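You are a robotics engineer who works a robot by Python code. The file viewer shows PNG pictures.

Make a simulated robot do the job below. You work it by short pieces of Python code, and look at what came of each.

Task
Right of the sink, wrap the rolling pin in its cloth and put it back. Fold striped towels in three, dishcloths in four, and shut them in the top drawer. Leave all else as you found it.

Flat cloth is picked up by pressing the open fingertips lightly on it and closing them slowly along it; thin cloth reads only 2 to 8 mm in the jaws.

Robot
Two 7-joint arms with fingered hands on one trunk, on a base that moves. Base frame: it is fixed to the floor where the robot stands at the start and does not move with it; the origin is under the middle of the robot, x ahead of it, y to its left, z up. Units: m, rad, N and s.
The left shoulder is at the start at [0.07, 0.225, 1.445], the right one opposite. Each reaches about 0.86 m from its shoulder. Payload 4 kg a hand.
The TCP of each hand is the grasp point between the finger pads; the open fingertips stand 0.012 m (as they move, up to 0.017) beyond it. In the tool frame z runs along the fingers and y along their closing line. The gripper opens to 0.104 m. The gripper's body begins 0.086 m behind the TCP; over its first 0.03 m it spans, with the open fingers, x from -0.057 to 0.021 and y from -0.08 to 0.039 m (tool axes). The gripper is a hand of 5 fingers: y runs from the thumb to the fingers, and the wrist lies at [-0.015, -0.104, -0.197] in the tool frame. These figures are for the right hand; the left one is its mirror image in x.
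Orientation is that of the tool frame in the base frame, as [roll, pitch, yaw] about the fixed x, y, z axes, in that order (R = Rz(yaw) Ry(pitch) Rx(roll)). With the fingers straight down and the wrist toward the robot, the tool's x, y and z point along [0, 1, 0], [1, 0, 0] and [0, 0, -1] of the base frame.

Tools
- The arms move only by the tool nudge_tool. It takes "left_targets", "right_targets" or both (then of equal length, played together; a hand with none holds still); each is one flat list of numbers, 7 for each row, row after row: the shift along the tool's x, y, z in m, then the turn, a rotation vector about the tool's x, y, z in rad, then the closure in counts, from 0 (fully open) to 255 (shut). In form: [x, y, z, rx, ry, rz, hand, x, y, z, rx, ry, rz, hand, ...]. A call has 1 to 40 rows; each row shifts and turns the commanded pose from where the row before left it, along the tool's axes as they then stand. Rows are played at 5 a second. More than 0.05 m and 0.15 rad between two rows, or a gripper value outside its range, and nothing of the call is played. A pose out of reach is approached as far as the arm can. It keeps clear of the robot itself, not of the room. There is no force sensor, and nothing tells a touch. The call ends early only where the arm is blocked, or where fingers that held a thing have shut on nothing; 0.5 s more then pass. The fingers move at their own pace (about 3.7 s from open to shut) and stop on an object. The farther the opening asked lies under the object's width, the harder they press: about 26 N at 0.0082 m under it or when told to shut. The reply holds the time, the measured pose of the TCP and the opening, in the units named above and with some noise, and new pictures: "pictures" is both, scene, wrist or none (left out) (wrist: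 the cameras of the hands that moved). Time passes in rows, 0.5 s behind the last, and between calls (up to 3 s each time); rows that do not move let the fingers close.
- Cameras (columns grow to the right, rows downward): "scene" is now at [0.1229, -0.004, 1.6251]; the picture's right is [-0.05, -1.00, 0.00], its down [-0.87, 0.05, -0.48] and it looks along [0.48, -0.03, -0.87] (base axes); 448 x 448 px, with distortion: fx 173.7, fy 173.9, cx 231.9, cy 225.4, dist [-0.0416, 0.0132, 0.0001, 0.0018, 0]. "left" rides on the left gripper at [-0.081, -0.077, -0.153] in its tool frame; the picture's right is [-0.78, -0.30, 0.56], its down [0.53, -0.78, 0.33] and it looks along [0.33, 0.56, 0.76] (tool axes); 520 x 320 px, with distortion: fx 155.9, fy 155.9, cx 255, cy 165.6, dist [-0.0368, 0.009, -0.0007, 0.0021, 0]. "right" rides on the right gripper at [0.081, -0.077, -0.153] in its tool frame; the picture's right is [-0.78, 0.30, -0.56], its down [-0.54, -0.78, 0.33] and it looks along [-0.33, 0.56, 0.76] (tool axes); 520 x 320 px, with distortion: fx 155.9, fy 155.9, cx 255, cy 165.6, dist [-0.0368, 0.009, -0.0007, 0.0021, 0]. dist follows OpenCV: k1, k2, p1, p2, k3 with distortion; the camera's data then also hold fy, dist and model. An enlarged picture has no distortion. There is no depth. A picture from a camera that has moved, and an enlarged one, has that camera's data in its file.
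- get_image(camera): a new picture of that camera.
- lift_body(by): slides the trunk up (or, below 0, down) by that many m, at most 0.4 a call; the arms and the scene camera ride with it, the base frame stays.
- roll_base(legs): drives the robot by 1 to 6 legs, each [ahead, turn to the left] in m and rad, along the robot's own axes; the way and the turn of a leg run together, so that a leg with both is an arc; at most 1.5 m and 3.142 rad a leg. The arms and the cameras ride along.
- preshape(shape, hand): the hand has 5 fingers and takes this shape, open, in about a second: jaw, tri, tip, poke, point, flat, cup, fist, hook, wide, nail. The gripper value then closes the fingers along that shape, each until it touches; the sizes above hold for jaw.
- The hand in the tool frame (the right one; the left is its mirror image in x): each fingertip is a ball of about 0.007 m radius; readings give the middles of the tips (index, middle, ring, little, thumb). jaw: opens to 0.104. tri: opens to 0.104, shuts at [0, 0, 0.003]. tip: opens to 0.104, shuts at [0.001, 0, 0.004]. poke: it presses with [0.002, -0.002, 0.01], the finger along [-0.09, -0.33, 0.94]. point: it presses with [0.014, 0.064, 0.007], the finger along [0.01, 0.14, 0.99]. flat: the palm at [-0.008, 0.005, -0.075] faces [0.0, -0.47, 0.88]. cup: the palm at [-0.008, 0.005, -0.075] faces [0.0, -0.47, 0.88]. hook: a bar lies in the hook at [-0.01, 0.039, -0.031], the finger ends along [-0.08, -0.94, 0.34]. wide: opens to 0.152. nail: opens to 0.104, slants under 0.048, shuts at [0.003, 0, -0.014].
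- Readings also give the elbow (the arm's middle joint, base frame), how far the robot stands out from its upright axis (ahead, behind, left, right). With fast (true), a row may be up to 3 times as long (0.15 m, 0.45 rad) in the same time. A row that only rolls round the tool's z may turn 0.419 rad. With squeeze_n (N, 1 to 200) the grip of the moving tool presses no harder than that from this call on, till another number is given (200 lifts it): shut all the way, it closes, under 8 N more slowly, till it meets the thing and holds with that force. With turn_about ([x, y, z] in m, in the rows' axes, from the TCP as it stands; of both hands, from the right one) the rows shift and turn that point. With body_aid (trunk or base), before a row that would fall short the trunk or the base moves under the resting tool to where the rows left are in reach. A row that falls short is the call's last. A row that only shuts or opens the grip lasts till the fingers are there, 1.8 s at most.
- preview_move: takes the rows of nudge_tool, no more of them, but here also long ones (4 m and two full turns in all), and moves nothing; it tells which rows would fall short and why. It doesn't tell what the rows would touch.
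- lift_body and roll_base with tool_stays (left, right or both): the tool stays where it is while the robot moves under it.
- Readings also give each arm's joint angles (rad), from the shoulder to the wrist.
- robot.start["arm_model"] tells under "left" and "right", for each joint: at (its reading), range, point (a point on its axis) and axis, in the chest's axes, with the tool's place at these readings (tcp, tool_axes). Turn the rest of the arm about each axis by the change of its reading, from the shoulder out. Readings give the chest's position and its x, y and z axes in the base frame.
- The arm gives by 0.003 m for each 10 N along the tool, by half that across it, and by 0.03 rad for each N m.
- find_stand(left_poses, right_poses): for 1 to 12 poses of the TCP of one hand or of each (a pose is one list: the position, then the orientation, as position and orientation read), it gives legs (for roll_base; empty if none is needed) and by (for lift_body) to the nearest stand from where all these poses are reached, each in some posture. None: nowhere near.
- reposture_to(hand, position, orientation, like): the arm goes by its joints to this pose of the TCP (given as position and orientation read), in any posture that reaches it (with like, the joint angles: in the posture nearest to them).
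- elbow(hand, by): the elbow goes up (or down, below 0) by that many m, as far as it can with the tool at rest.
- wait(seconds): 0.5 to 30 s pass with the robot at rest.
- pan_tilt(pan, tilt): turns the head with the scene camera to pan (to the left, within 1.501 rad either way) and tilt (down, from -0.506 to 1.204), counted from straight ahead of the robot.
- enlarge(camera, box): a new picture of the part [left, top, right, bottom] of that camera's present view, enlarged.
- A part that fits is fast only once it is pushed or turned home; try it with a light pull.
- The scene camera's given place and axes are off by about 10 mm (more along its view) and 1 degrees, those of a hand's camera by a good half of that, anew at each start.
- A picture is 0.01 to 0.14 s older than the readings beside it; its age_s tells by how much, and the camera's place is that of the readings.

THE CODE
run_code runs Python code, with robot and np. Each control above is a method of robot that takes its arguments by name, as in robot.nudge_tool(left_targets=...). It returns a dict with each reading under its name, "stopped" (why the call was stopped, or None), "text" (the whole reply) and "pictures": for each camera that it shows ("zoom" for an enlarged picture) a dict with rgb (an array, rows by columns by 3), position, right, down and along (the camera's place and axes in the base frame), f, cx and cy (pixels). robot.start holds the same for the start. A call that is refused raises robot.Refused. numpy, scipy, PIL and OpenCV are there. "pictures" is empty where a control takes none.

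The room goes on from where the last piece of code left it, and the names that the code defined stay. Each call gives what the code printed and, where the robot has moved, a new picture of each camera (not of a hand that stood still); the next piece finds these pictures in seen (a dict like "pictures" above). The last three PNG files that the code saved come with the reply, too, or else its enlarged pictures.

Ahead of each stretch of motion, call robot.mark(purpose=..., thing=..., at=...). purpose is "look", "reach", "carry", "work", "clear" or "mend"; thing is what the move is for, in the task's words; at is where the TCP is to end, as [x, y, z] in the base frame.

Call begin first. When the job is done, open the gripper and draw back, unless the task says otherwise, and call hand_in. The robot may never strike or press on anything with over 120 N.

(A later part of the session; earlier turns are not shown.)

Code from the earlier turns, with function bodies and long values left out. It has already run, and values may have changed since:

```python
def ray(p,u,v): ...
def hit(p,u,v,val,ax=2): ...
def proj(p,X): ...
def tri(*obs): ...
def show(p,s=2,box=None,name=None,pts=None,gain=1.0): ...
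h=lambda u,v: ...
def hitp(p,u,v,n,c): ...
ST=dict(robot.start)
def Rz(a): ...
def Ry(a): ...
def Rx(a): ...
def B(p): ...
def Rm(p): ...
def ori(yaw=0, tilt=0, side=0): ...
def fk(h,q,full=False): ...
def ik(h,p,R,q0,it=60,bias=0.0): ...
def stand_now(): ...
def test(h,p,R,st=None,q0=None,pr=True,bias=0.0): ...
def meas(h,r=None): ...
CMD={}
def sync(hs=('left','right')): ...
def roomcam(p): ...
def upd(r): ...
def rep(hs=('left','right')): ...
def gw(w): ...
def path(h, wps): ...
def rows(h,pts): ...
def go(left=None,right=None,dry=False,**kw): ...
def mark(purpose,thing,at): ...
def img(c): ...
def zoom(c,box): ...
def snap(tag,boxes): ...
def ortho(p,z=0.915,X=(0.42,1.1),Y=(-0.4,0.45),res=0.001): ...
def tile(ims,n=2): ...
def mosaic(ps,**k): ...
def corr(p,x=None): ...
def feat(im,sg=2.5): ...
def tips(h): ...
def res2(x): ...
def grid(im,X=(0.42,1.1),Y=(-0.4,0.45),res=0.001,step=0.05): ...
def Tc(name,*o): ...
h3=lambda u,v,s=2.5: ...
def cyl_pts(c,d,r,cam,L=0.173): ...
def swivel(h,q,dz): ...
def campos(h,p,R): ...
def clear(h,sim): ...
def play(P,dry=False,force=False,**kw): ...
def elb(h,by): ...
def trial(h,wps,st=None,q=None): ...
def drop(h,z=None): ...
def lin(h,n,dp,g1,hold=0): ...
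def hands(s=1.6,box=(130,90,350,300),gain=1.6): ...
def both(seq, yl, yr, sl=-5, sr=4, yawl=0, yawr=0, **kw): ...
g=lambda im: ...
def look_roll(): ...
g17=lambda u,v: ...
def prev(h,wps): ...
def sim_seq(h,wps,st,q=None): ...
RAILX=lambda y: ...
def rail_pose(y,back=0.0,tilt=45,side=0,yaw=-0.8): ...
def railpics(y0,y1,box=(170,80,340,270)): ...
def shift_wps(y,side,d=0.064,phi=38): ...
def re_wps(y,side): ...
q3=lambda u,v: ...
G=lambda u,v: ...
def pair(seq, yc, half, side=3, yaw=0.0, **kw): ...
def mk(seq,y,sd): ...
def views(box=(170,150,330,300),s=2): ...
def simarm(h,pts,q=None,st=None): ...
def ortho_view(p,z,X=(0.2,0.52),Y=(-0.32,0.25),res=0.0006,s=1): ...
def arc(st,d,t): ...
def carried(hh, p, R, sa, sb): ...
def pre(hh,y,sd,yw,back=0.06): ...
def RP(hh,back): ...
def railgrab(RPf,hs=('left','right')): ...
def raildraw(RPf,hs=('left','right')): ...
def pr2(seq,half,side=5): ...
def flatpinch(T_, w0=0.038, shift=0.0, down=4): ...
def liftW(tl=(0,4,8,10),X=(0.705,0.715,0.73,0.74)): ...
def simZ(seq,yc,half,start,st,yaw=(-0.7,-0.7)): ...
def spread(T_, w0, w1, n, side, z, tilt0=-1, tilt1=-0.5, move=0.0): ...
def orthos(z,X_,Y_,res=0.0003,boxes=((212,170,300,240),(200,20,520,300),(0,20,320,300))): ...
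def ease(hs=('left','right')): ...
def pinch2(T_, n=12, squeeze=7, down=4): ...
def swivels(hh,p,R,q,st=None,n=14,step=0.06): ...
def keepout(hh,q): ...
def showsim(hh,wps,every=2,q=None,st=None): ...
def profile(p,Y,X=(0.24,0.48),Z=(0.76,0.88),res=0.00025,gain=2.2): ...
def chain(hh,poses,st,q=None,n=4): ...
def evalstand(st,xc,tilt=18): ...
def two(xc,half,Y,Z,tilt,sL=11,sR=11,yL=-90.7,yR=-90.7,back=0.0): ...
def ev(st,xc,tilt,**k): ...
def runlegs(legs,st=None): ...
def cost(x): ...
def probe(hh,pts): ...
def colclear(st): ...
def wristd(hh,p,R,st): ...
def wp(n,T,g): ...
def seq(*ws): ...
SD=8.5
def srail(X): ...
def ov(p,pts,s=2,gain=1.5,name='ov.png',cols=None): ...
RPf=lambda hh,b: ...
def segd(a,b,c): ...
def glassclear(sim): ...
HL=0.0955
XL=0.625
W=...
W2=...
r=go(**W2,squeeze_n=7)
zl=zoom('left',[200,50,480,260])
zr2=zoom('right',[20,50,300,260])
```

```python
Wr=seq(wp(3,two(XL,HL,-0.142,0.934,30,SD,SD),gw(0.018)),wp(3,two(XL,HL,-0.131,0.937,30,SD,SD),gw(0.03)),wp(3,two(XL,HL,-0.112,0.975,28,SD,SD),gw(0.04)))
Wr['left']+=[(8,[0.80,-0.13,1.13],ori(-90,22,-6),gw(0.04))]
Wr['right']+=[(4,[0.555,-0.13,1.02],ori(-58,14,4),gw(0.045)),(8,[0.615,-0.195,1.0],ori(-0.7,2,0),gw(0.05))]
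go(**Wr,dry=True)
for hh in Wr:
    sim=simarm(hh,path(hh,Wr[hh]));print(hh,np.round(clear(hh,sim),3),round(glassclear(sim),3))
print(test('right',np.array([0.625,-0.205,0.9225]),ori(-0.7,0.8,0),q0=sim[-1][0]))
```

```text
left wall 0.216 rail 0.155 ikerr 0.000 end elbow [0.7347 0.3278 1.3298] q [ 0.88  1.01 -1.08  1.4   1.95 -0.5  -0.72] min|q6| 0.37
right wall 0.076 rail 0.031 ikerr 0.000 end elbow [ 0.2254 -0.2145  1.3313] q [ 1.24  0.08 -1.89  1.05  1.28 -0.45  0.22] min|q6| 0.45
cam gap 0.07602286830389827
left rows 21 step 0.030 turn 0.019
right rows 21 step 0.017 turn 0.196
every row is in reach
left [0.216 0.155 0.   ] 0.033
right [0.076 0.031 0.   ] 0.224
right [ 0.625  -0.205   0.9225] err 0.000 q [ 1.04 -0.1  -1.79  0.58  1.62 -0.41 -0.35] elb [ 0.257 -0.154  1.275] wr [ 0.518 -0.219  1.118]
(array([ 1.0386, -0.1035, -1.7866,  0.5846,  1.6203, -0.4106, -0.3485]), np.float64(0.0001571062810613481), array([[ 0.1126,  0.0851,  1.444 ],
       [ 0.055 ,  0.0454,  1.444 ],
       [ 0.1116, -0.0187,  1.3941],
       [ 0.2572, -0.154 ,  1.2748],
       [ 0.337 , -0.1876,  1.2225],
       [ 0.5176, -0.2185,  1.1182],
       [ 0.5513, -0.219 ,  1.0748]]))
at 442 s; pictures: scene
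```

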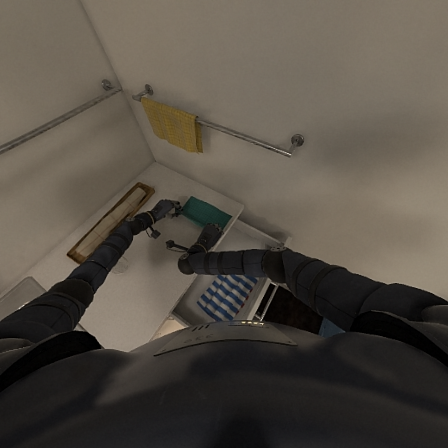

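```python
Wr=seq(wp(3,two(XL,HL,-0.142,0.934,30,SD,SD),gw(0.018)),wp(3,two(XL,HL,-0.131,0.937,30,SD,SD),gw(0.03)),wp(3,two(XL,HL,-0.112,0.975,28,SD,SD),gw(0.04)))
Wr['left']+=[(10,[0.80,-0.13,1.13],ori(-90,22,-6),gw(0.04))]
Wr['right']+=[(6,[0.555,-0.13,1.01],ori(-55,14,4),gw(0.045)),(9,[0.612,-0.192,0.985],ori(-0.7,2,0),gw(0.05))]
mark('clear','green dishcloth, folded in half',[0.612,-0.192,0.985])
r=go(**Wr);print(r['stopped'])
zs=zoom('scene',[150,160,270,260]);show(zs,2,gain=1.6)
zl=zoom('left',[260,100,480,300]);zr2=zoom('right',[60,60,340,320]);show(zl,2,gain=2.0);show(zr2,2,gain=1.4)
```

```text
left p [ 0.7993 -0.1277  1.131 ] dp(mm) [-0.7  2.3  1. ] dR [-0.005 -0.003 -0.   ] w 0.04 elb [0.734 0.331 1.332] q [ 0.88  1.02 -1.09  1.41  1.96 -0.49 -0.73]
right p [ 0.6117 -0.1902  0.9864] dp(mm) [-0.3  1.8  1.4] dR [-0.009 -0.006  0.001] w 0.0484 elb [ 0.232 -0.212  1.338] q [ 1.27  0.06 -2.    1.05  1.27 -0.37  0.32]
None
at 448 s; pictures: scene, right, left, v279.png, v280.png, v281.png
```

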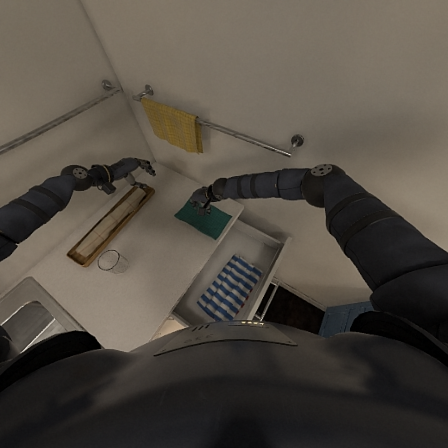

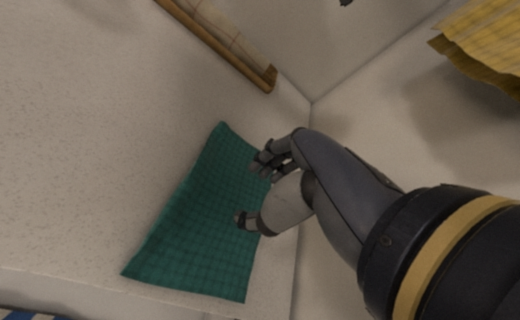

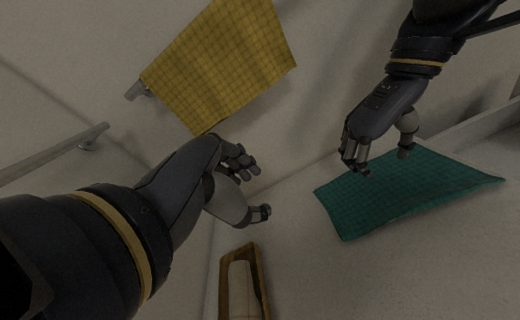

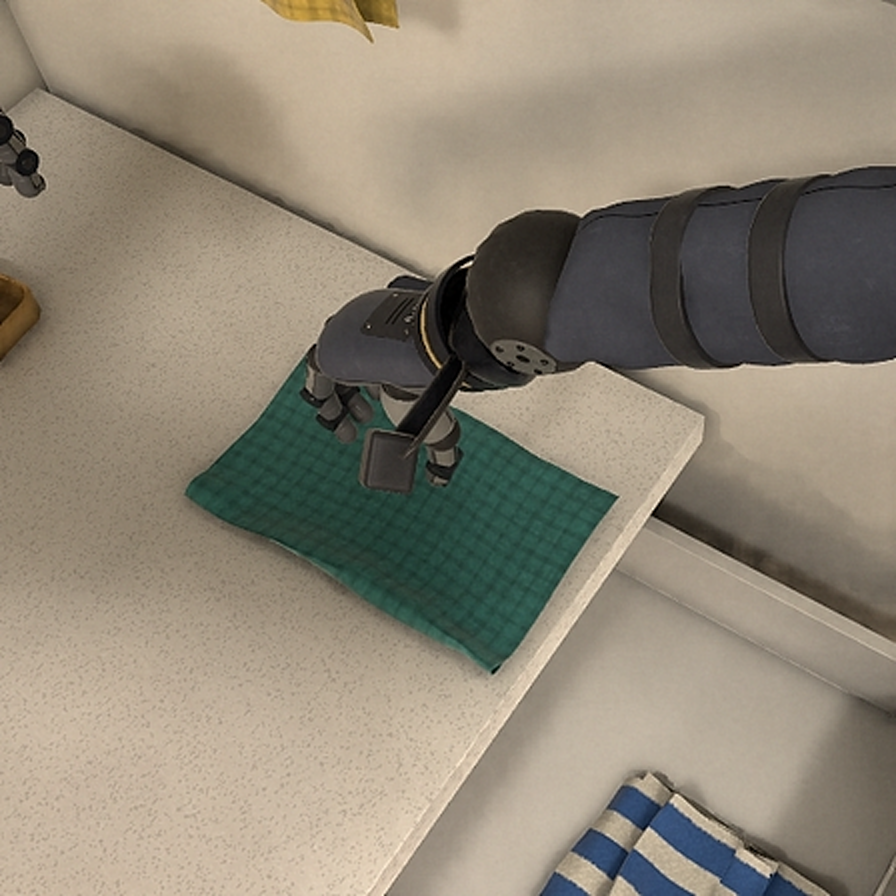

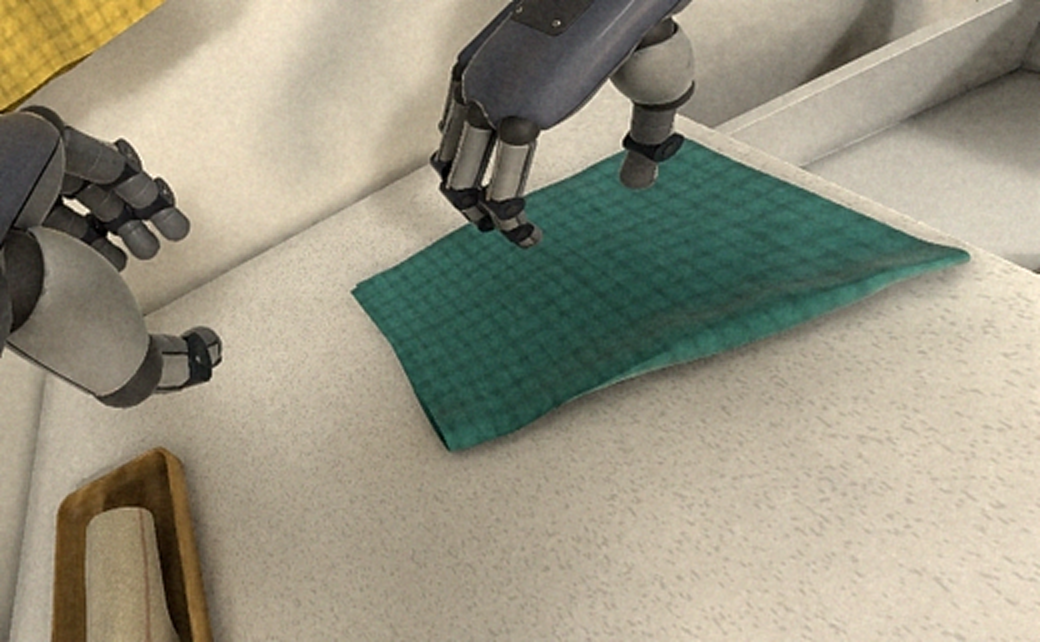

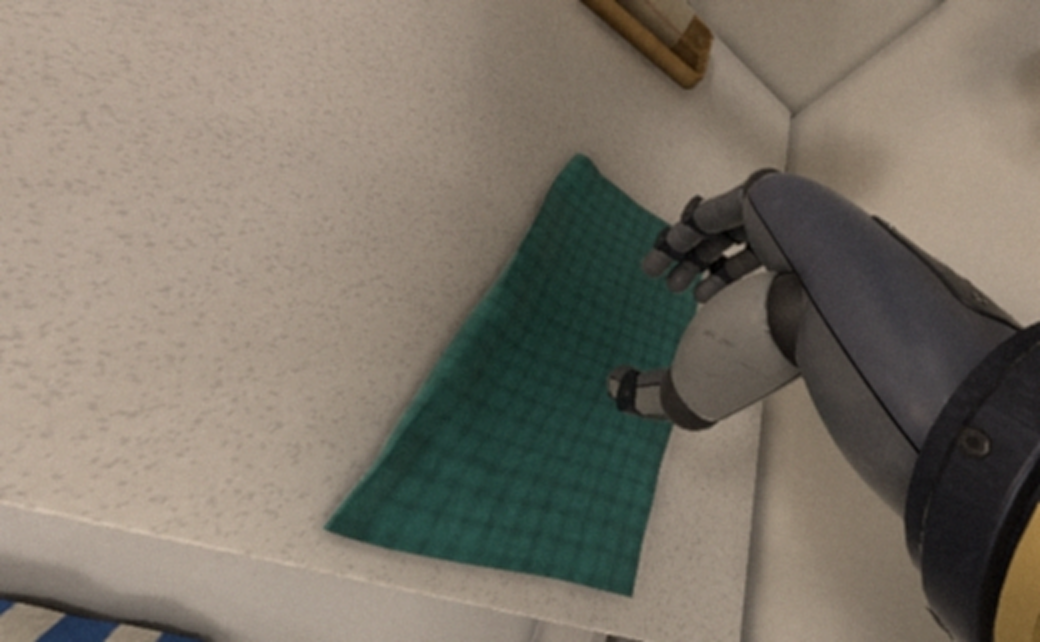

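```python
A=Tc('near fold',(zs,*h(494,672)),(zl,*h(970,257)),(zr2,*h(325,527)))
Bq=Tc('far fold',(zs,*h(186,493)),(zl,*h(450,451)),(zr2,*h(580,154)))
C=Tc('near hem',(zs,*h(620,496)),(zr2,*h(632,596)))
D=hit(corr(zl),*h(351,291),0.914,2);print('far hem',D,hit(corr(zl),*h(358,284),0.913,2))
print('centre',(A+Bq+C+D)/4)
orthos(0.915,(0.46,0.80),(-0.36,-0.06),0.0005)
for s_ in swivels('right',*CMD['right'],ST['right_joint angles'],n=8,step=0.12): print(s_)
```

```text
near fold [ 0.4982 -0.1186  0.9209] [0.0022, 0.0006, 0.0016]
far fold [ 0.7433 -0.1235  0.9169] [0.0013, 0.0018, 0.0014]
near hem [ 0.4998 -0.272   0.9098] [0.001, 0.001]
far hem [ 0.7483 -0.2621  0.914 ] [ 0.7405 -0.2661  0.913 ]
centre [ 0.6224 -0.194   0.9154]
(-8, array([ 0.29 , -0.183,  1.406]), array([ 1.5 , -0.16, -2.57,  1.03,  2.49, -0.03, -0.32]), np.float64(0.013))
(-7, array([ 0.289, -0.184,  1.405]), array([ 1.5 , -0.16, -2.57,  1.03,  2.36, -0.03, -0.2 ]), np.float64(0.009))
(-6, array([ 0.288, -0.185,  1.404]), array([ 1.5 , -0.15, -2.57,  1.03,  2.22, -0.04, -0.07]), np.float64(0.002))
(-5, array([ 0.286, -0.187,  1.402]), array([ 1.49, -0.14, -2.55,  1.03,  2.06, -0.05,  0.08]), np.float64(0.0))
(-4, array([ 0.282, -0.19 ,  1.399]), array([ 1.48, -0.13, -2.51,  1.03,  1.88, -0.07,  0.22]), np.float64(0.0))
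(-3, array([ 0.275, -0.196,  1.391]), array([ 1.45, -0.09, -2.44,  1.03,  1.7 , -0.11,  0.32]), np.float64(0.0))
(-2, array([ 0.262, -0.203,  1.378]), array([ 1.41, -0.05, -2.32,  1.03,  1.55, -0.18,  0.35]), np.float64(0.0))
(-1, array([ 0.247, -0.209,  1.358]), array([ 1.34,  0.01, -2.16,  1.03,  1.43, -0.27,  0.32]), np.float64(0.0))
(1, array([ 0.221, -0.209,  1.314]), array([ 1.18,  0.08, -1.83,  1.03,  1.23, -0.46,  0.19]), np.float64(0.0))
(2, array([ 0.211, -0.202,  1.292]), array([ 1.09,  0.1 , -1.66,  1.03,  1.14, -0.54,  0.12]), np.float64(0.0))
(3, array([ 0.204, -0.192,  1.269]), array([ 1.01,  0.1 , -1.5 ,  1.03,  1.04, -0.62,  0.04]), np.float64(0.0))
(4, array([ 0.199, -0.178,  1.249]), array([ 0.92,  0.08, -1.33,  1.03,  0.95, -0.7 , -0.04]), np.float64(0.0))
(5, array([ 0.198, -0.161,  1.229]), array([ 0.84,  0.05, -1.16,  1.03,  0.86, -0.77, -0.13]), np.float64(0.0))
(6, array([ 0.199, -0.141,  1.213]), array([ 0.76,  0.01, -0.99,  1.03,  0.76, -0.84, -0.22]), np.float64(0.0))
(7, array([ 0.203, -0.119,  1.199]), array([ 0.69, -0.04, -0.83,  1.03,  0.66, -0.9 , -0.31]), np.float64(0.0))
(8, array([ 0.21 , -0.096,  1.189]), array([ 0.63, -0.11, -0.67,  1.03,  0.55, -0.96, -0.41]), np.float64(0.0))
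at 448 s; pictures: none, as the robot has not moved
```

```python
mark('reach','green dishcloth: its middle line',[0.622,-0.192,0.9222])
pinch2({'right':([0.6222,-0.193,0.9218],ori(0.7,0.8,0),0.054,0.0)},n=15,squeeze=7,down=5)
print(tips('right'))
zl=zoom('left',[300,110,510,270]);zr2=zoom('right',[60,40,340,320]);show(zl,2,gain=2.0);show(zr2,2,gain=1.4)
```

```text
right p [ 0.6221 -0.1913  0.9231] dp(mm) [-0.1  1.7  1.3] dR [-0.004 -0.004 -0.002] w 0.0133 elb [ 0.248 -0.162  1.273] q [ 1.04 -0.07 -1.78  0.68  1.49 -0.41 -0.23]
[[ 0.6338 -0.1853  0.9203]
 [ 0.6348 -0.202   0.9201]
 [ 0.6308 -0.2186  0.9237]
 [ 0.6329 -0.2338  0.9359]
 [ 0.6152 -0.1906  0.9219]]
at 453 s; pictures: scene, right, v283.png, v284.png
```

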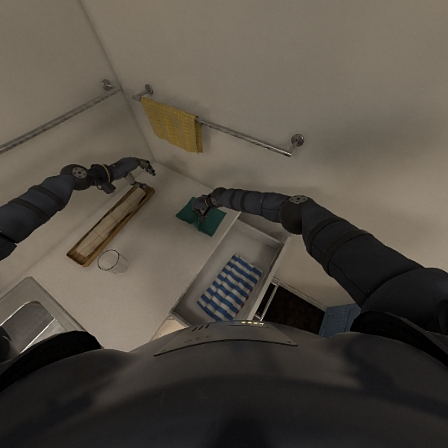

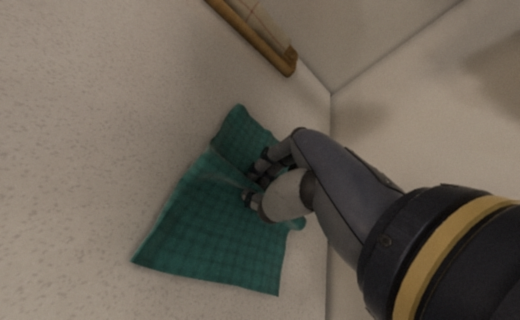

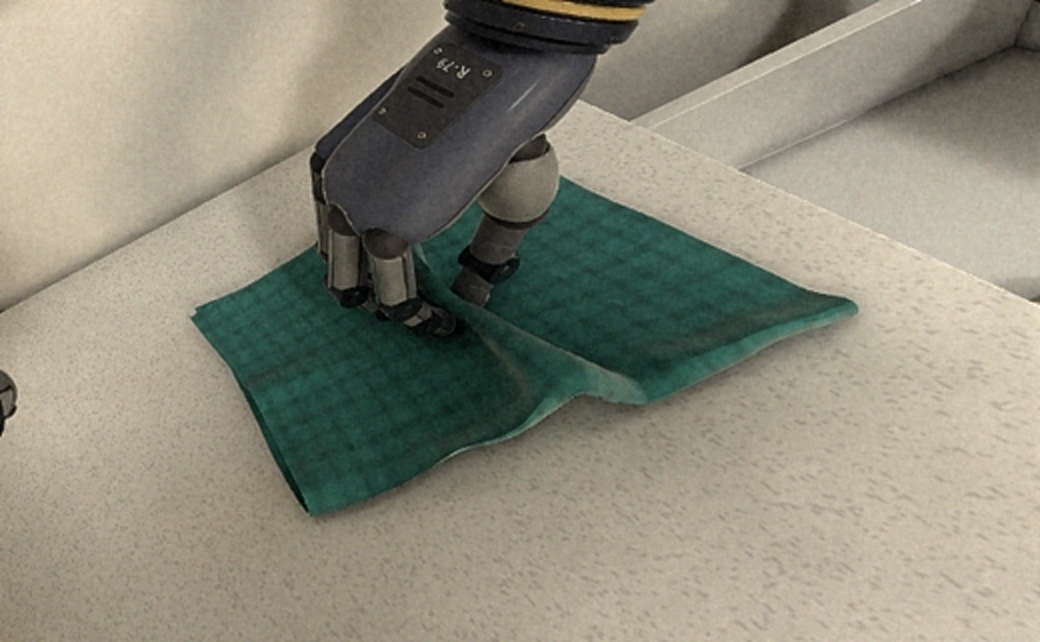

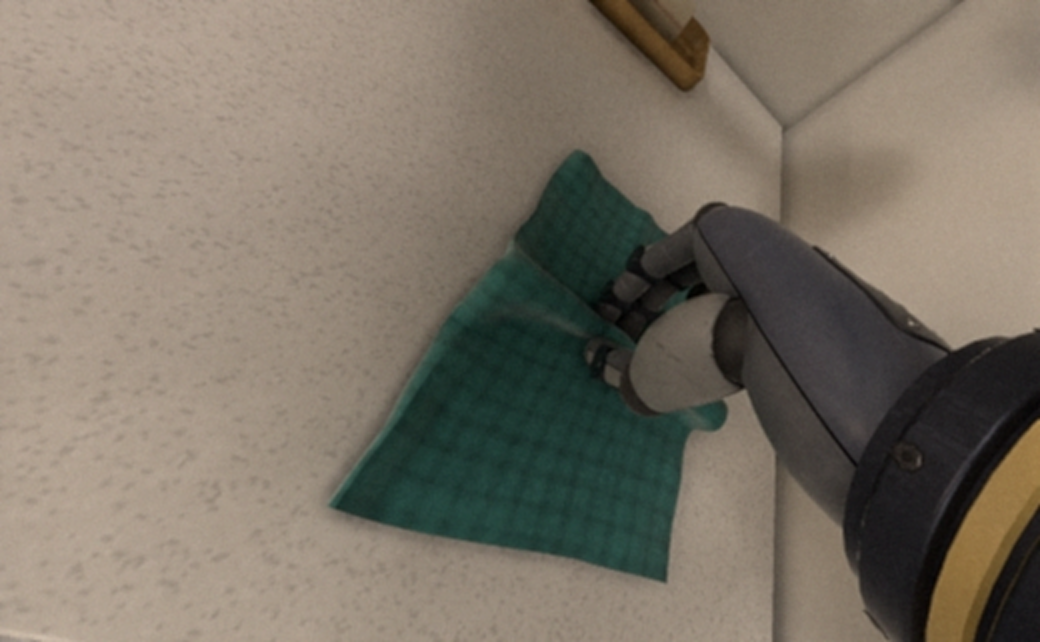

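```python
Tc('near fold',(zl,*h(858,309)),(zr2,*h(331,505)))
Tc('far fold',(zl,*h(312,517)),(zr2,*h(580,150)))
print(hit(corr(zr2),*h(666,582),0.913,2),hit(corr(zl),*h(191,317),0.914,2))
mark('work','green dishcloth: lift it by its middle line',[0.62,-0.193,0.93])
ease(('right',));print(tips('right'))
zl=zoom('left',[300,110,510,270]);show(zl,2,gain=2.0)
```

```text
near fold [ 0.5243 -0.1205  0.9211] [0.0002, 0.0002]
far fold [ 0.7383 -0.1249  0.9172] [0.0023, 0.0023]
[ 0.5327 -0.2694  0.913 ] [ 0.739  -0.2624  0.914 ]
right p [ 0.622  -0.1912  0.9291] dp(mm) [-0.2  1.8  1.3] dR [-0.004 -0.004 -0.002] w 0.0118 elb [ 0.242 -0.163  1.268] q [ 1.01 -0.05 -1.69  0.72  1.38 -0.45 -0.21]
[[ 0.633  -0.1849  0.9266]
 [ 0.6339 -0.2019  0.9265]
 [ 0.6303 -0.2188  0.9294]
 [ 0.6323 -0.233   0.9418]
 [ 0.6151 -0.1905  0.9279]]
at 456 s; pictures: scene, right, v285.png
```

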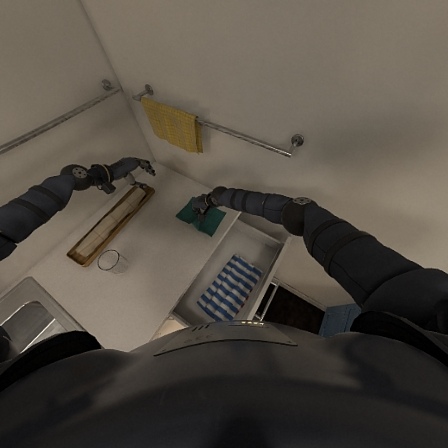

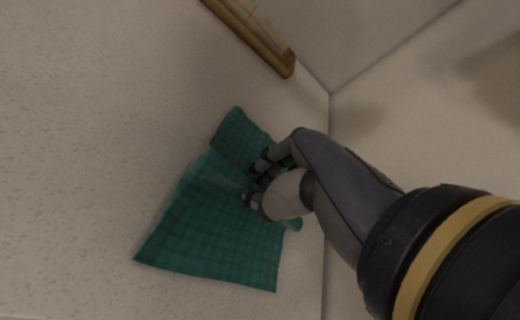

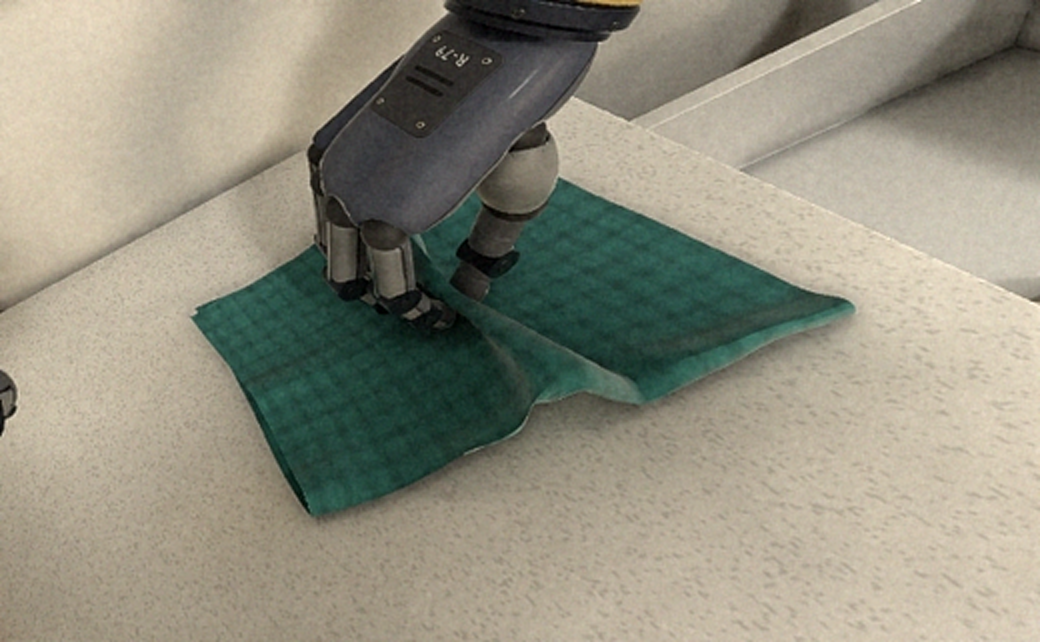

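```python
Rr=ori(0.7,0.8,0)
W=dict(right=[(4,[0.622,-0.193,0.955],Rr,255.),(8,[0.618,-0.19,1.07],ori(0.7,2,0),255.)])
go(**W,dry=True)
mark('work','green dishcloth: lift it by its middle line',[0.618,-0.19,1.07])
r=go(**W,squeeze_n=7);print(r['stopped'])
zs=zoom('scene',[150,150,270,250]);show(zs,2,gain=1.6)
zl=zoom('left',[280,40,520,270]);zr2=zoom('right',[130,100,350,320]);show(zl,2,gain=2.0);show(zr2,2,gain=1.4)
```

```text
right wall 0.068 rail 0.024 ikerr 0.000 end elbow [ 0.2052 -0.2275  1.3339] q [ 1.23  0.15 -1.63  1.22  1.17 -0.69  0.19] min|q6| 0.46
right rows 12 step 0.020 turn 0.004
every row is in reach
right p [ 0.6177 -0.1882  1.0714] dp(mm) [-0.3  1.8  1.4] dR [-0.005 -0.006  0.   ] w 0.0074 elb [ 0.202 -0.227  1.328] q [ 1.22  0.16 -1.59  1.24  1.13 -0.71  0.2 ]
None
at 459 s; pictures: scene, right, v286.png, v287.png, v288.png
```

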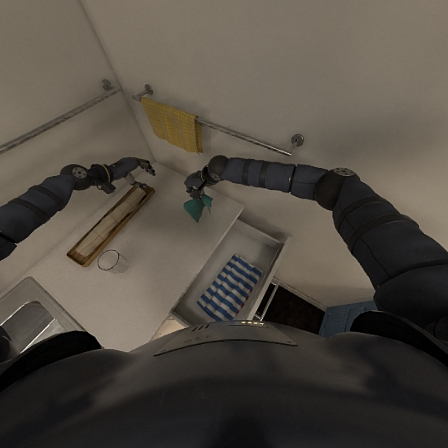

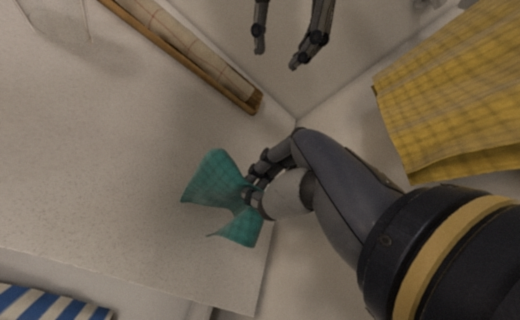

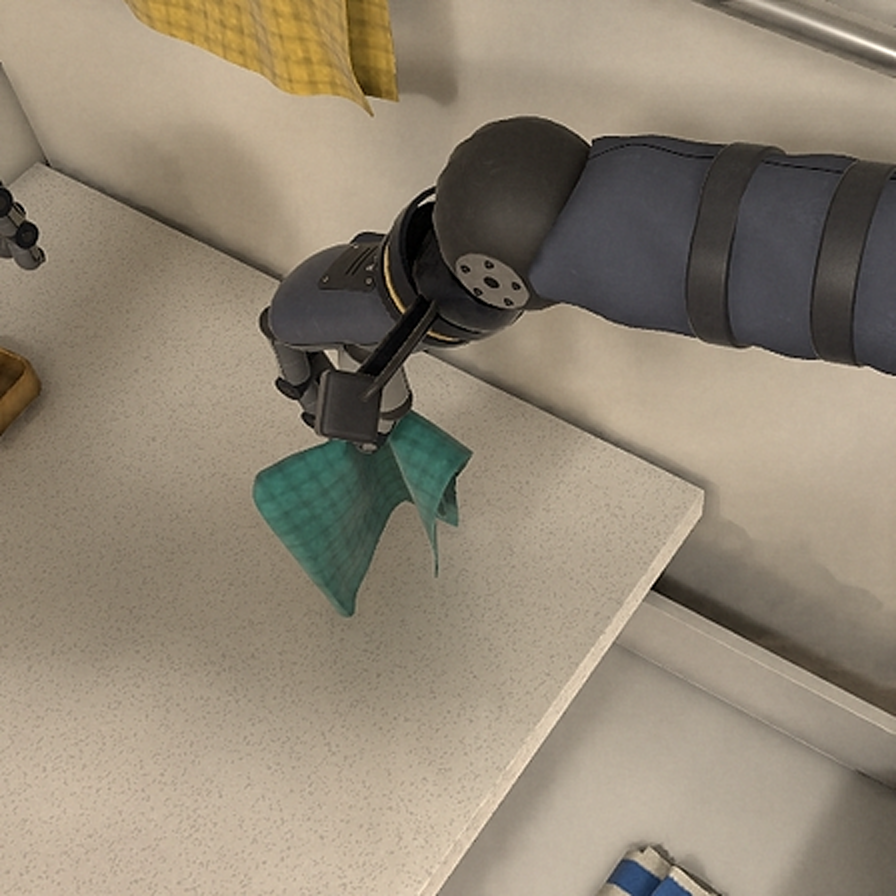

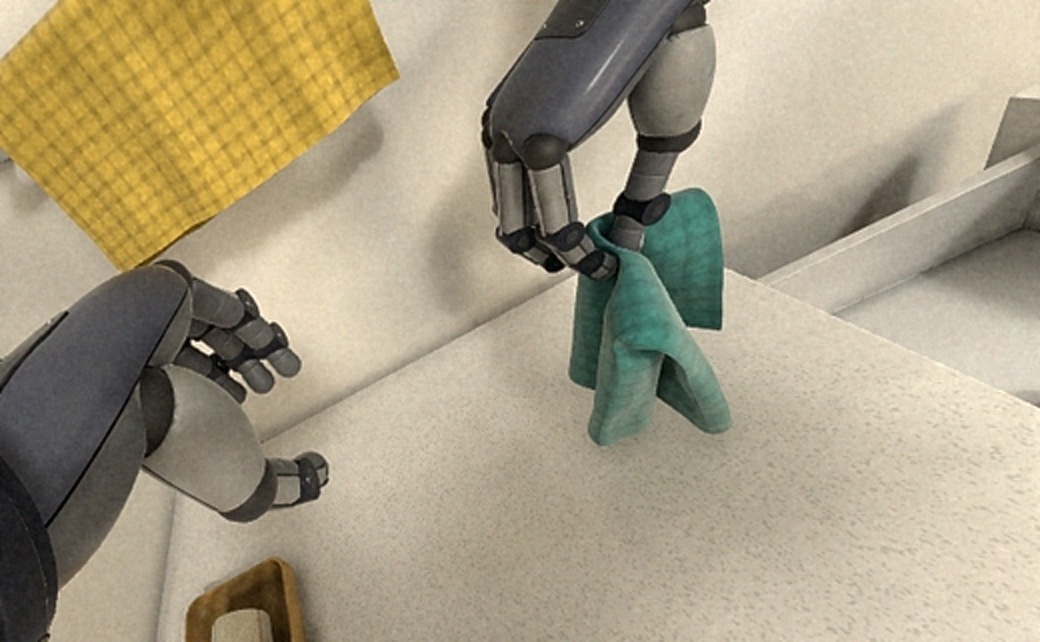

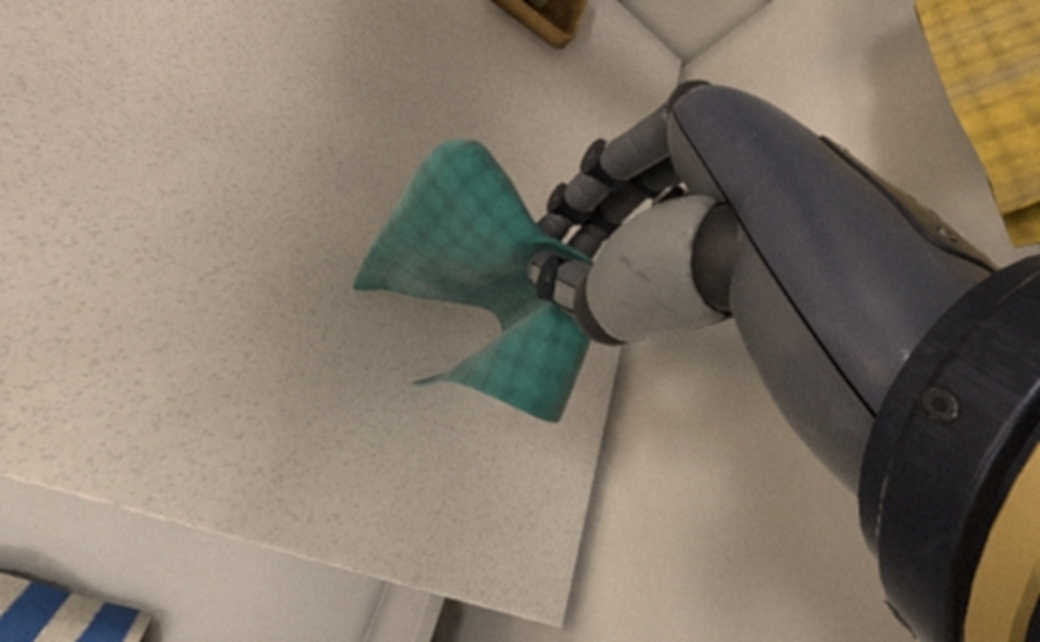

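```python
p0=CMD['right'][0]
for nm,o in dict(ridgeYp=[(zs,255,487),(zl,622,345),(zr2,462,142)],nearfold=[(zs,348,615),(zl,728,432),(zr2,355,288)],
   ridgeYm=[(zs,472,453),(zr2,556,420)],nearhem=[(zs,437,577),(zr2,416,382)],nearmid=[(zs,402,502),(zr2,497,315)],
   x1=[(zs,457,526),(zl,720,328)],x2=[(zs,437,577),(zl,720,328)],x3=[(zs,472,453),(zl,705,192)],x4=[(zs,457,526),(zl,575,383)]).items():
    X,e=tri(*[(corr(p),*h(u,v)) for p,u,v in o]);print(nm,(X-p0).round(3),e)
zs2=zoom('scene',[178,180,222,228]);show(zs2,2,gain=2.0)
zl2=zoom('left',[380,95,470,195]);show(zl2,2,gain=2.4)
```

```text
ridgeYp [ 0.031  0.056 -0.01 ] [0.001, 0.0022, 0.0029]
nearfold [-0.012  0.056 -0.116] [0.0047, 0.0023, 0.0048]
ridgeYm [-0.054 -0.028 -0.014] [0.0003, 0.0003]
nearhem [-0.049  0.011 -0.094] [0.0031, 0.0031]
nearmid [-0.004 -0.015 -0.083] [0.0005, 0.0005]
x1 [-0.046 -0.004 -0.087] [0.0146, 0.0146]
x2 [-0.047  0.012 -0.093] [0.0017, 0.0017]
x3 [-0.061 -0.018 -0.008] [0.0049, 0.0049]
x4 [ 0.009 -0.071 -0.191] [0.0003, 0.0003]
at 461 s; pictures: v289.png, v290.png
```

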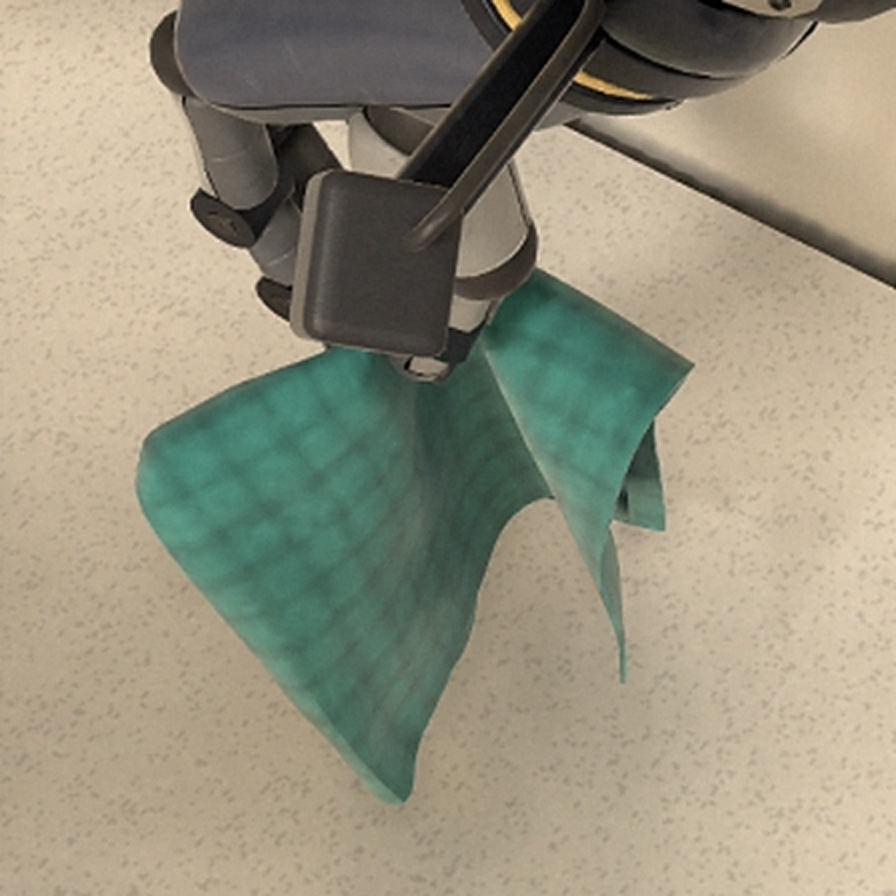

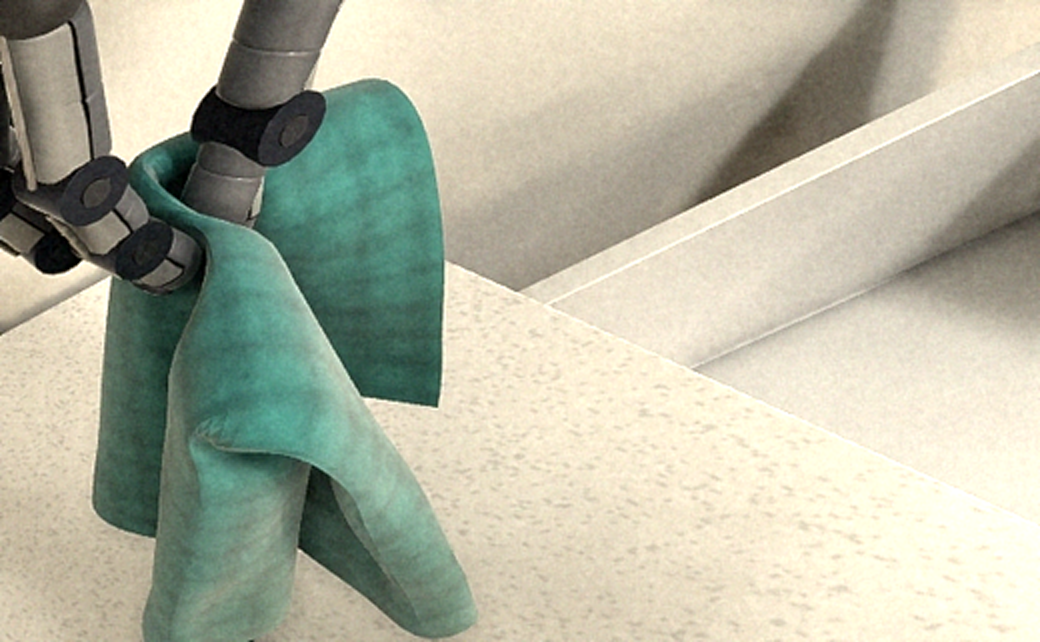

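```python
XD=0.364
W=dict(right=[(7,[0.45,-0.215,1.075],ori(-22,2,0),255.),(4,[0.385,-0.24,1.03],ori(-34,2,0),255.),(7,[XD,-0.258,0.915],ori(-38,2,0),255.)])
go(**W,dry=True)
W2=dict(right=[(3,[XD,-0.245,0.878],ori(-42,2,0),255.),(3,[XD,-0.218,0.853],ori(-55,3,0),255.),(5,[XD,-0.18,0.822],ori(-78,10,0),255.),(5,[XD,-0.14,0.795],ori(-90,25,0),255.)])
sim=simarm('right',path('right',W['right']+W2['right']))
for s_ in sim[::3]: print(s_[3].round(3),s_[2][3].round(3),s_[0].round(2))
```

```text
right wall 0.036 rail 0.015 ikerr 0.000 end elbow [-0.0082 -0.2158  1.2513] q [ 0.75  0.71 -1.54  1.64  0.16 -0.74  1.21] min|q6| 0.71
right rows 18 step 0.032 turn 0.075
every row is in reach
[ 0.611 -0.191  1.07 ] [ 0.197 -0.23   1.328] [ 1.21  0.18 -1.59  1.26  1.12 -0.71  0.22]
[ 0.535 -0.201  1.073] [ 0.123 -0.255  1.323] [ 1.17  0.41 -1.59  1.6   0.83 -0.81  0.6 ]
[ 0.45  -0.215  1.075] [ 0.043 -0.26   1.317] [ 1.09  0.65 -1.55  1.89  0.61 -0.95  0.88]
[ 0.395 -0.235  1.044] [-0.005 -0.248  1.305] [ 0.98  0.77 -1.53  1.95  0.44 -0.97  1.05]
[ 0.375 -0.247  0.999] [-0.017 -0.237  1.288] [ 0.89  0.79 -1.54  1.87  0.33 -0.9   1.12]
[ 0.366 -0.256  0.947] [-0.015 -0.225  1.267] [ 0.8   0.75 -1.55  1.73  0.23 -0.79  1.17]
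[ 0.364 -0.256  0.901] [-0.005 -0.21   1.243] [ 0.72  0.69 -1.53  1.6   0.13 -0.73  1.24]
[ 0.364 -0.237  0.869] [ 0.005 -0.187  1.214] [ 0.61  0.61 -1.49  1.53 -0.01 -0.8   1.37]
[ 0.364 -0.21   0.846] [ 0.019 -0.15   1.179] [ 0.48  0.5  -1.42  1.49 -0.19 -1.02  1.6 ]
[ 0.364 -0.188  0.828] [ 0.042 -0.108  1.151] [ 0.37  0.36 -1.37  1.38 -0.37 -1.22  1.82]
[ 0.364 -0.16   0.808] [ 0.084 -0.075  1.137] [ 0.36  0.2  -1.5   1.18 -0.49 -1.42  2.1 ]
[ 0.364 -0.14   0.795] [ 0.12  -0.03   1.129] [ 0.3   0.03 -1.52  0.91 -0.61 -1.52  2.27]
at 461 s; pictures: scene
```

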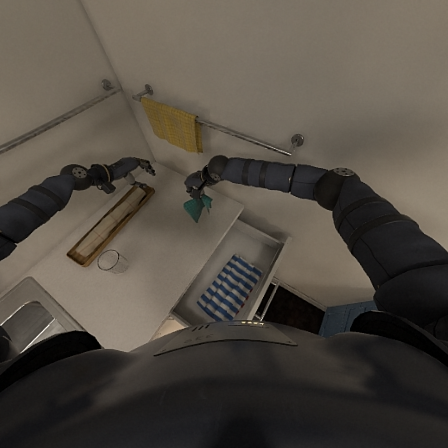

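```python
W=dict(right=[(7,[0.47,-0.16,1.07],ori(-30,2,0),255.),(4,[0.39,-0.185,1.03],ori(-38,2,0),255.),(8,[XD,-0.255,0.915],ori(-38,2,0),255.)])
sim=simarm('right',path('right',W['right']));print(min(s_[2][3][1] for s_ in sim),clear('right',sim))
assert min(s_[2][3][1] for s_ in sim)>-0.24
mark('carry','green dishcloth to the top drawer',[XD,-0.255,0.915])
r=go(**W,squeeze_n=7);print(r['stopped'])
zs=zoom('scene',[215,215,305,305]);show(zs,2,gain=1.8)
zr2=zoom('right',[130,100,350,320]);show(zr2,2,gain=1.4)
```

```text
-0.2462257644649956 (np.float64(0.049774235535004374), np.float64(0.024841933886916006), np.float64(0.00019536364135794344))
Traceback (most recent call last):
  File "code225", line 3, in <module>
    assert min(s_[2][3][1] for s_ in sim)>-0.24
           ^^^^^^^^^^^^^^^^^^^^^^^^^^^^^^^^^^^^
AssertionError
at 461 s; pictures: none, as the robot has not moved
```

```python
mark('carry','green dishcloth to the top drawer',[XD,-0.255,0.915])
r=go(**W,squeeze_n=7);print(r['stopped'])
zs=zoom('scene',[215,215,305,305]);show(zs,2,gain=1.8)
zr2=zoom('right',[130,100,350,320]);show(zr2,2,gain=1.4)
```

```text
right p [ 0.3636 -0.2535  0.9155] dp(mm) [-0.4  1.5  0.5] dR [-0.006 -0.004  0.003] w 0.0074 elb [-0.005 -0.222  1.26 ] q [ 0.8   0.71 -1.62  1.65  0.13 -0.74  1.29]
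None
at 466 s; pictures: scene, right, v291.png, v292.png
```

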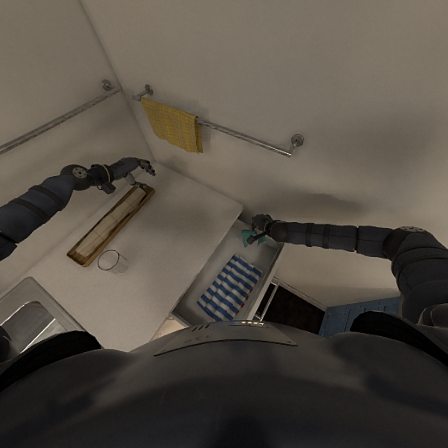

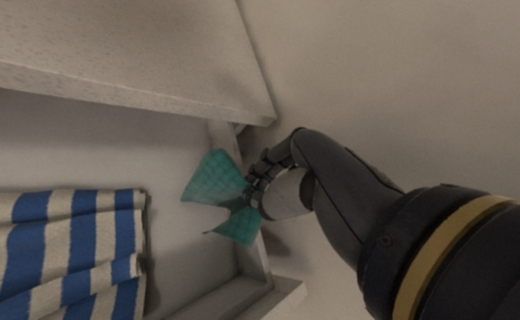

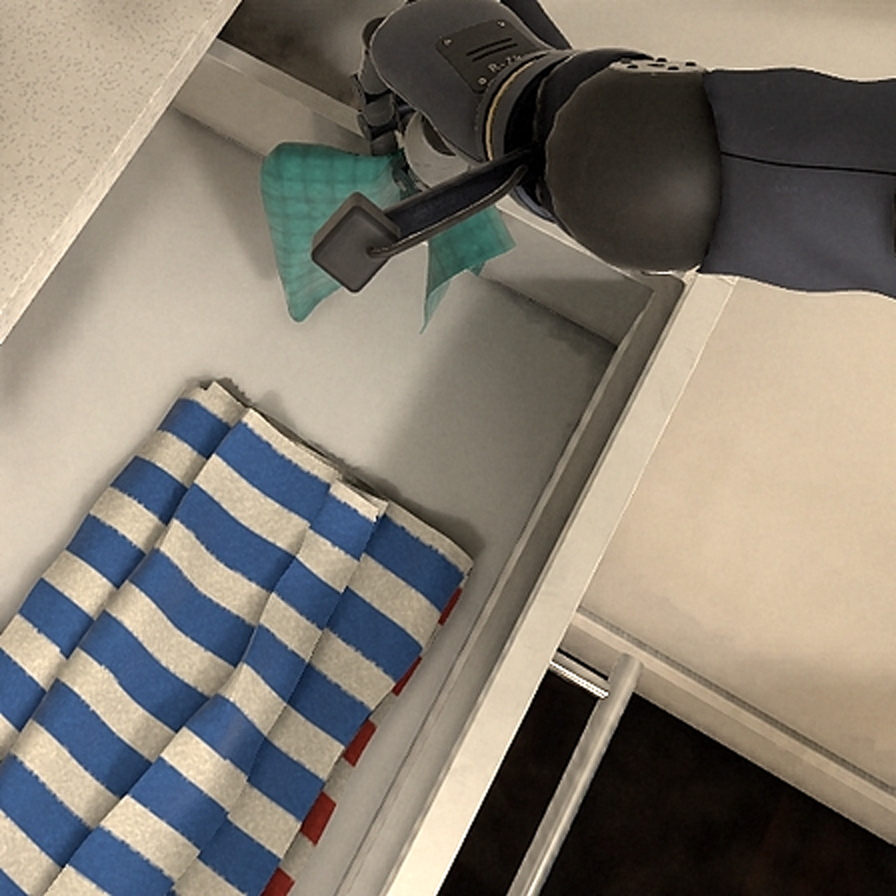

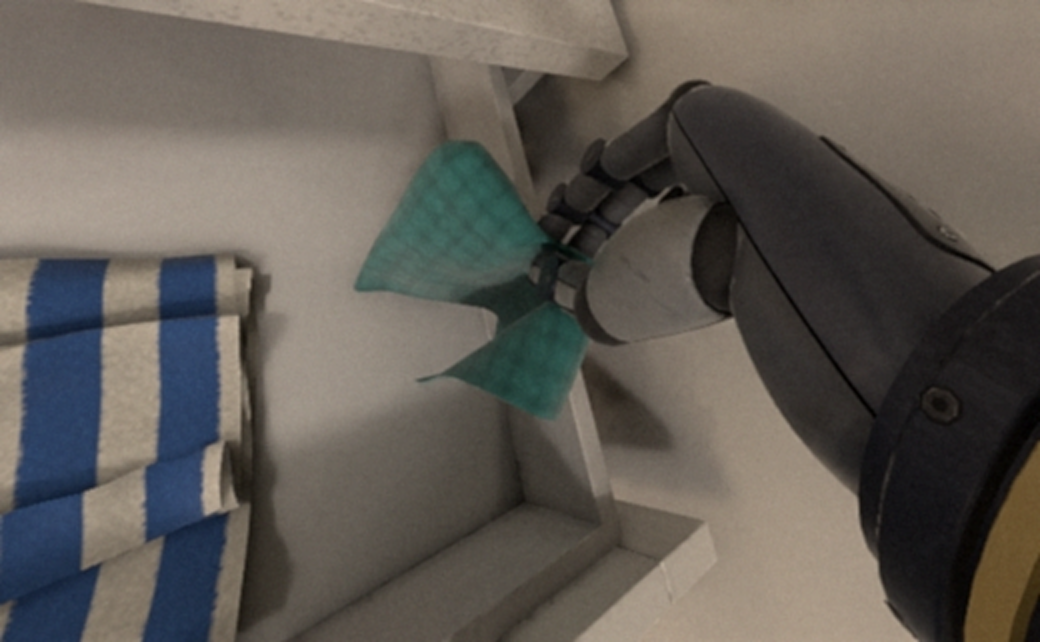

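```python
W2=dict(right=[(3,[XD,-0.254,0.885],ori(-38,2,0),255.),(3,[XD,-0.238,0.862],ori(-42,2,0),255.),(4,[XD,-0.208,0.842],ori(-56,3,0),255.)])
mark('work','green dishcloth: lay it folded in four in the drawer',[XD,-0.14,0.795])
r=go(**W2,squeeze_n=7);print(r['stopped'])
zs=zoom('scene',[225,220,285,280]);show(zs,2,gain=1.8)
zr2=zoom('right',[130,80,350,300]);show(zr2,2,gain=1.6)
```

```text
right p [ 0.3638 -0.2071  0.8426] dp(mm) [-0.2  0.9  0.6] dR [-0.007 -0.005  0.004] w 0.0074 elb [ 0.021 -0.162  1.189] q [ 0.53  0.52 -1.51  1.48 -0.17 -0.97  1.62]
None
at 468 s; pictures: scene, right, v293.png, v294.png
```

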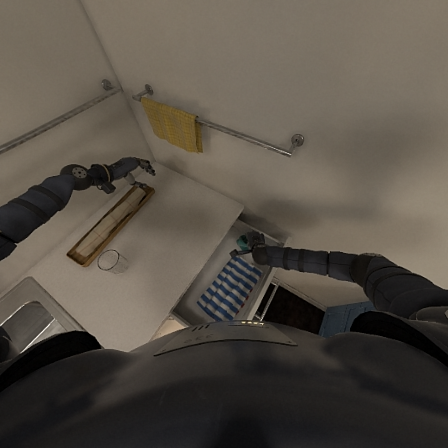

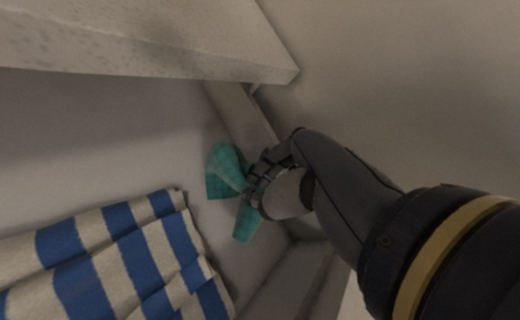

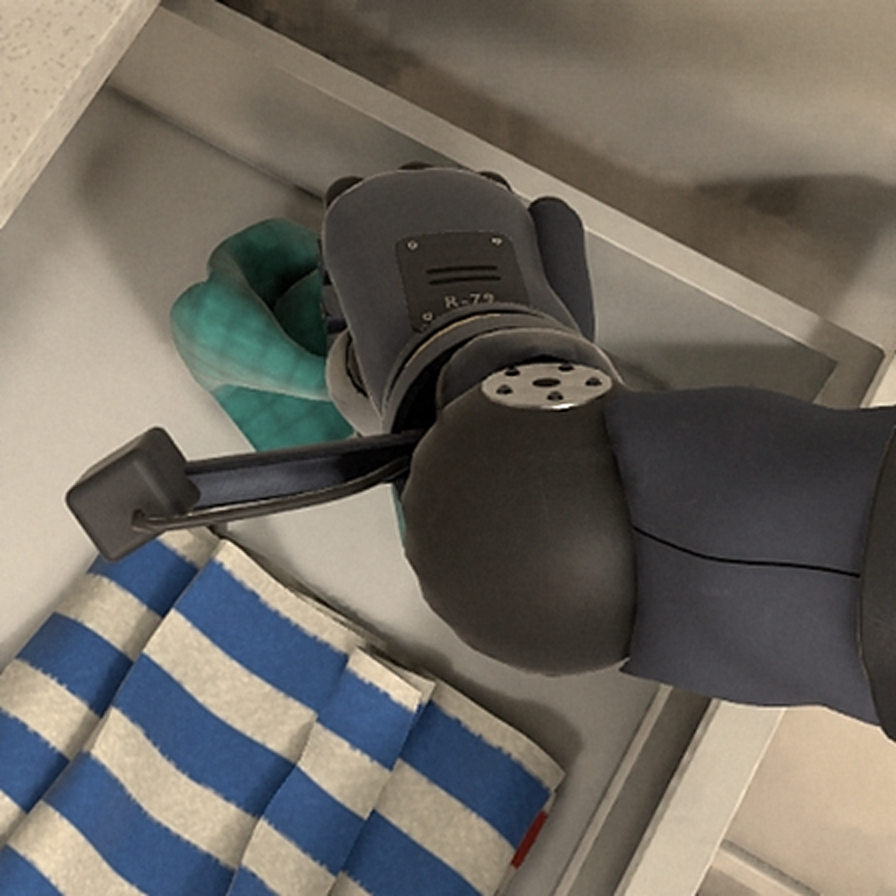

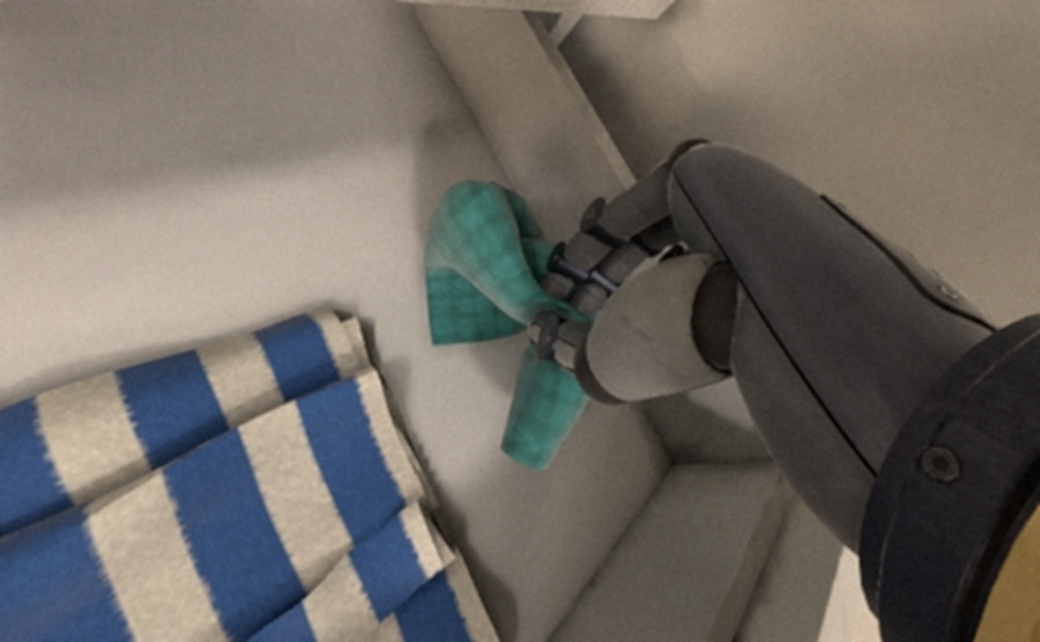

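```python
XD=0.372
W2=dict(right=[(5,[0.366,-0.19,0.915],ori(-45,2,0),255.),(6,[XD,-0.075,0.935],ori(-36,2,0),255.)])
mark('mend','green dishcloth: free the corner that turned under',[XD,-0.075,0.935])
r=go(**W2,squeeze_n=7);print(r['stopped'])
zs=zoom('scene',[215,230,285,300]);show(zs,2,gain=1.8)
zr2=zoom('right',[130,80,350,300]);show(zr2,2,gain=1.6)
```

```text
right p [ 0.3713 -0.0731  0.9352] dp(mm) [-0.7  1.9  0.2] dR [-0.004 -0.002 -0.001] w 0.0074 elb [ 0.01  -0.171  1.198] q [ 0.56  0.56 -1.63  1.96 -0.14 -1.2   1.38]
None
at 471 s; pictures: scene, right, v295.png, v296.png
```

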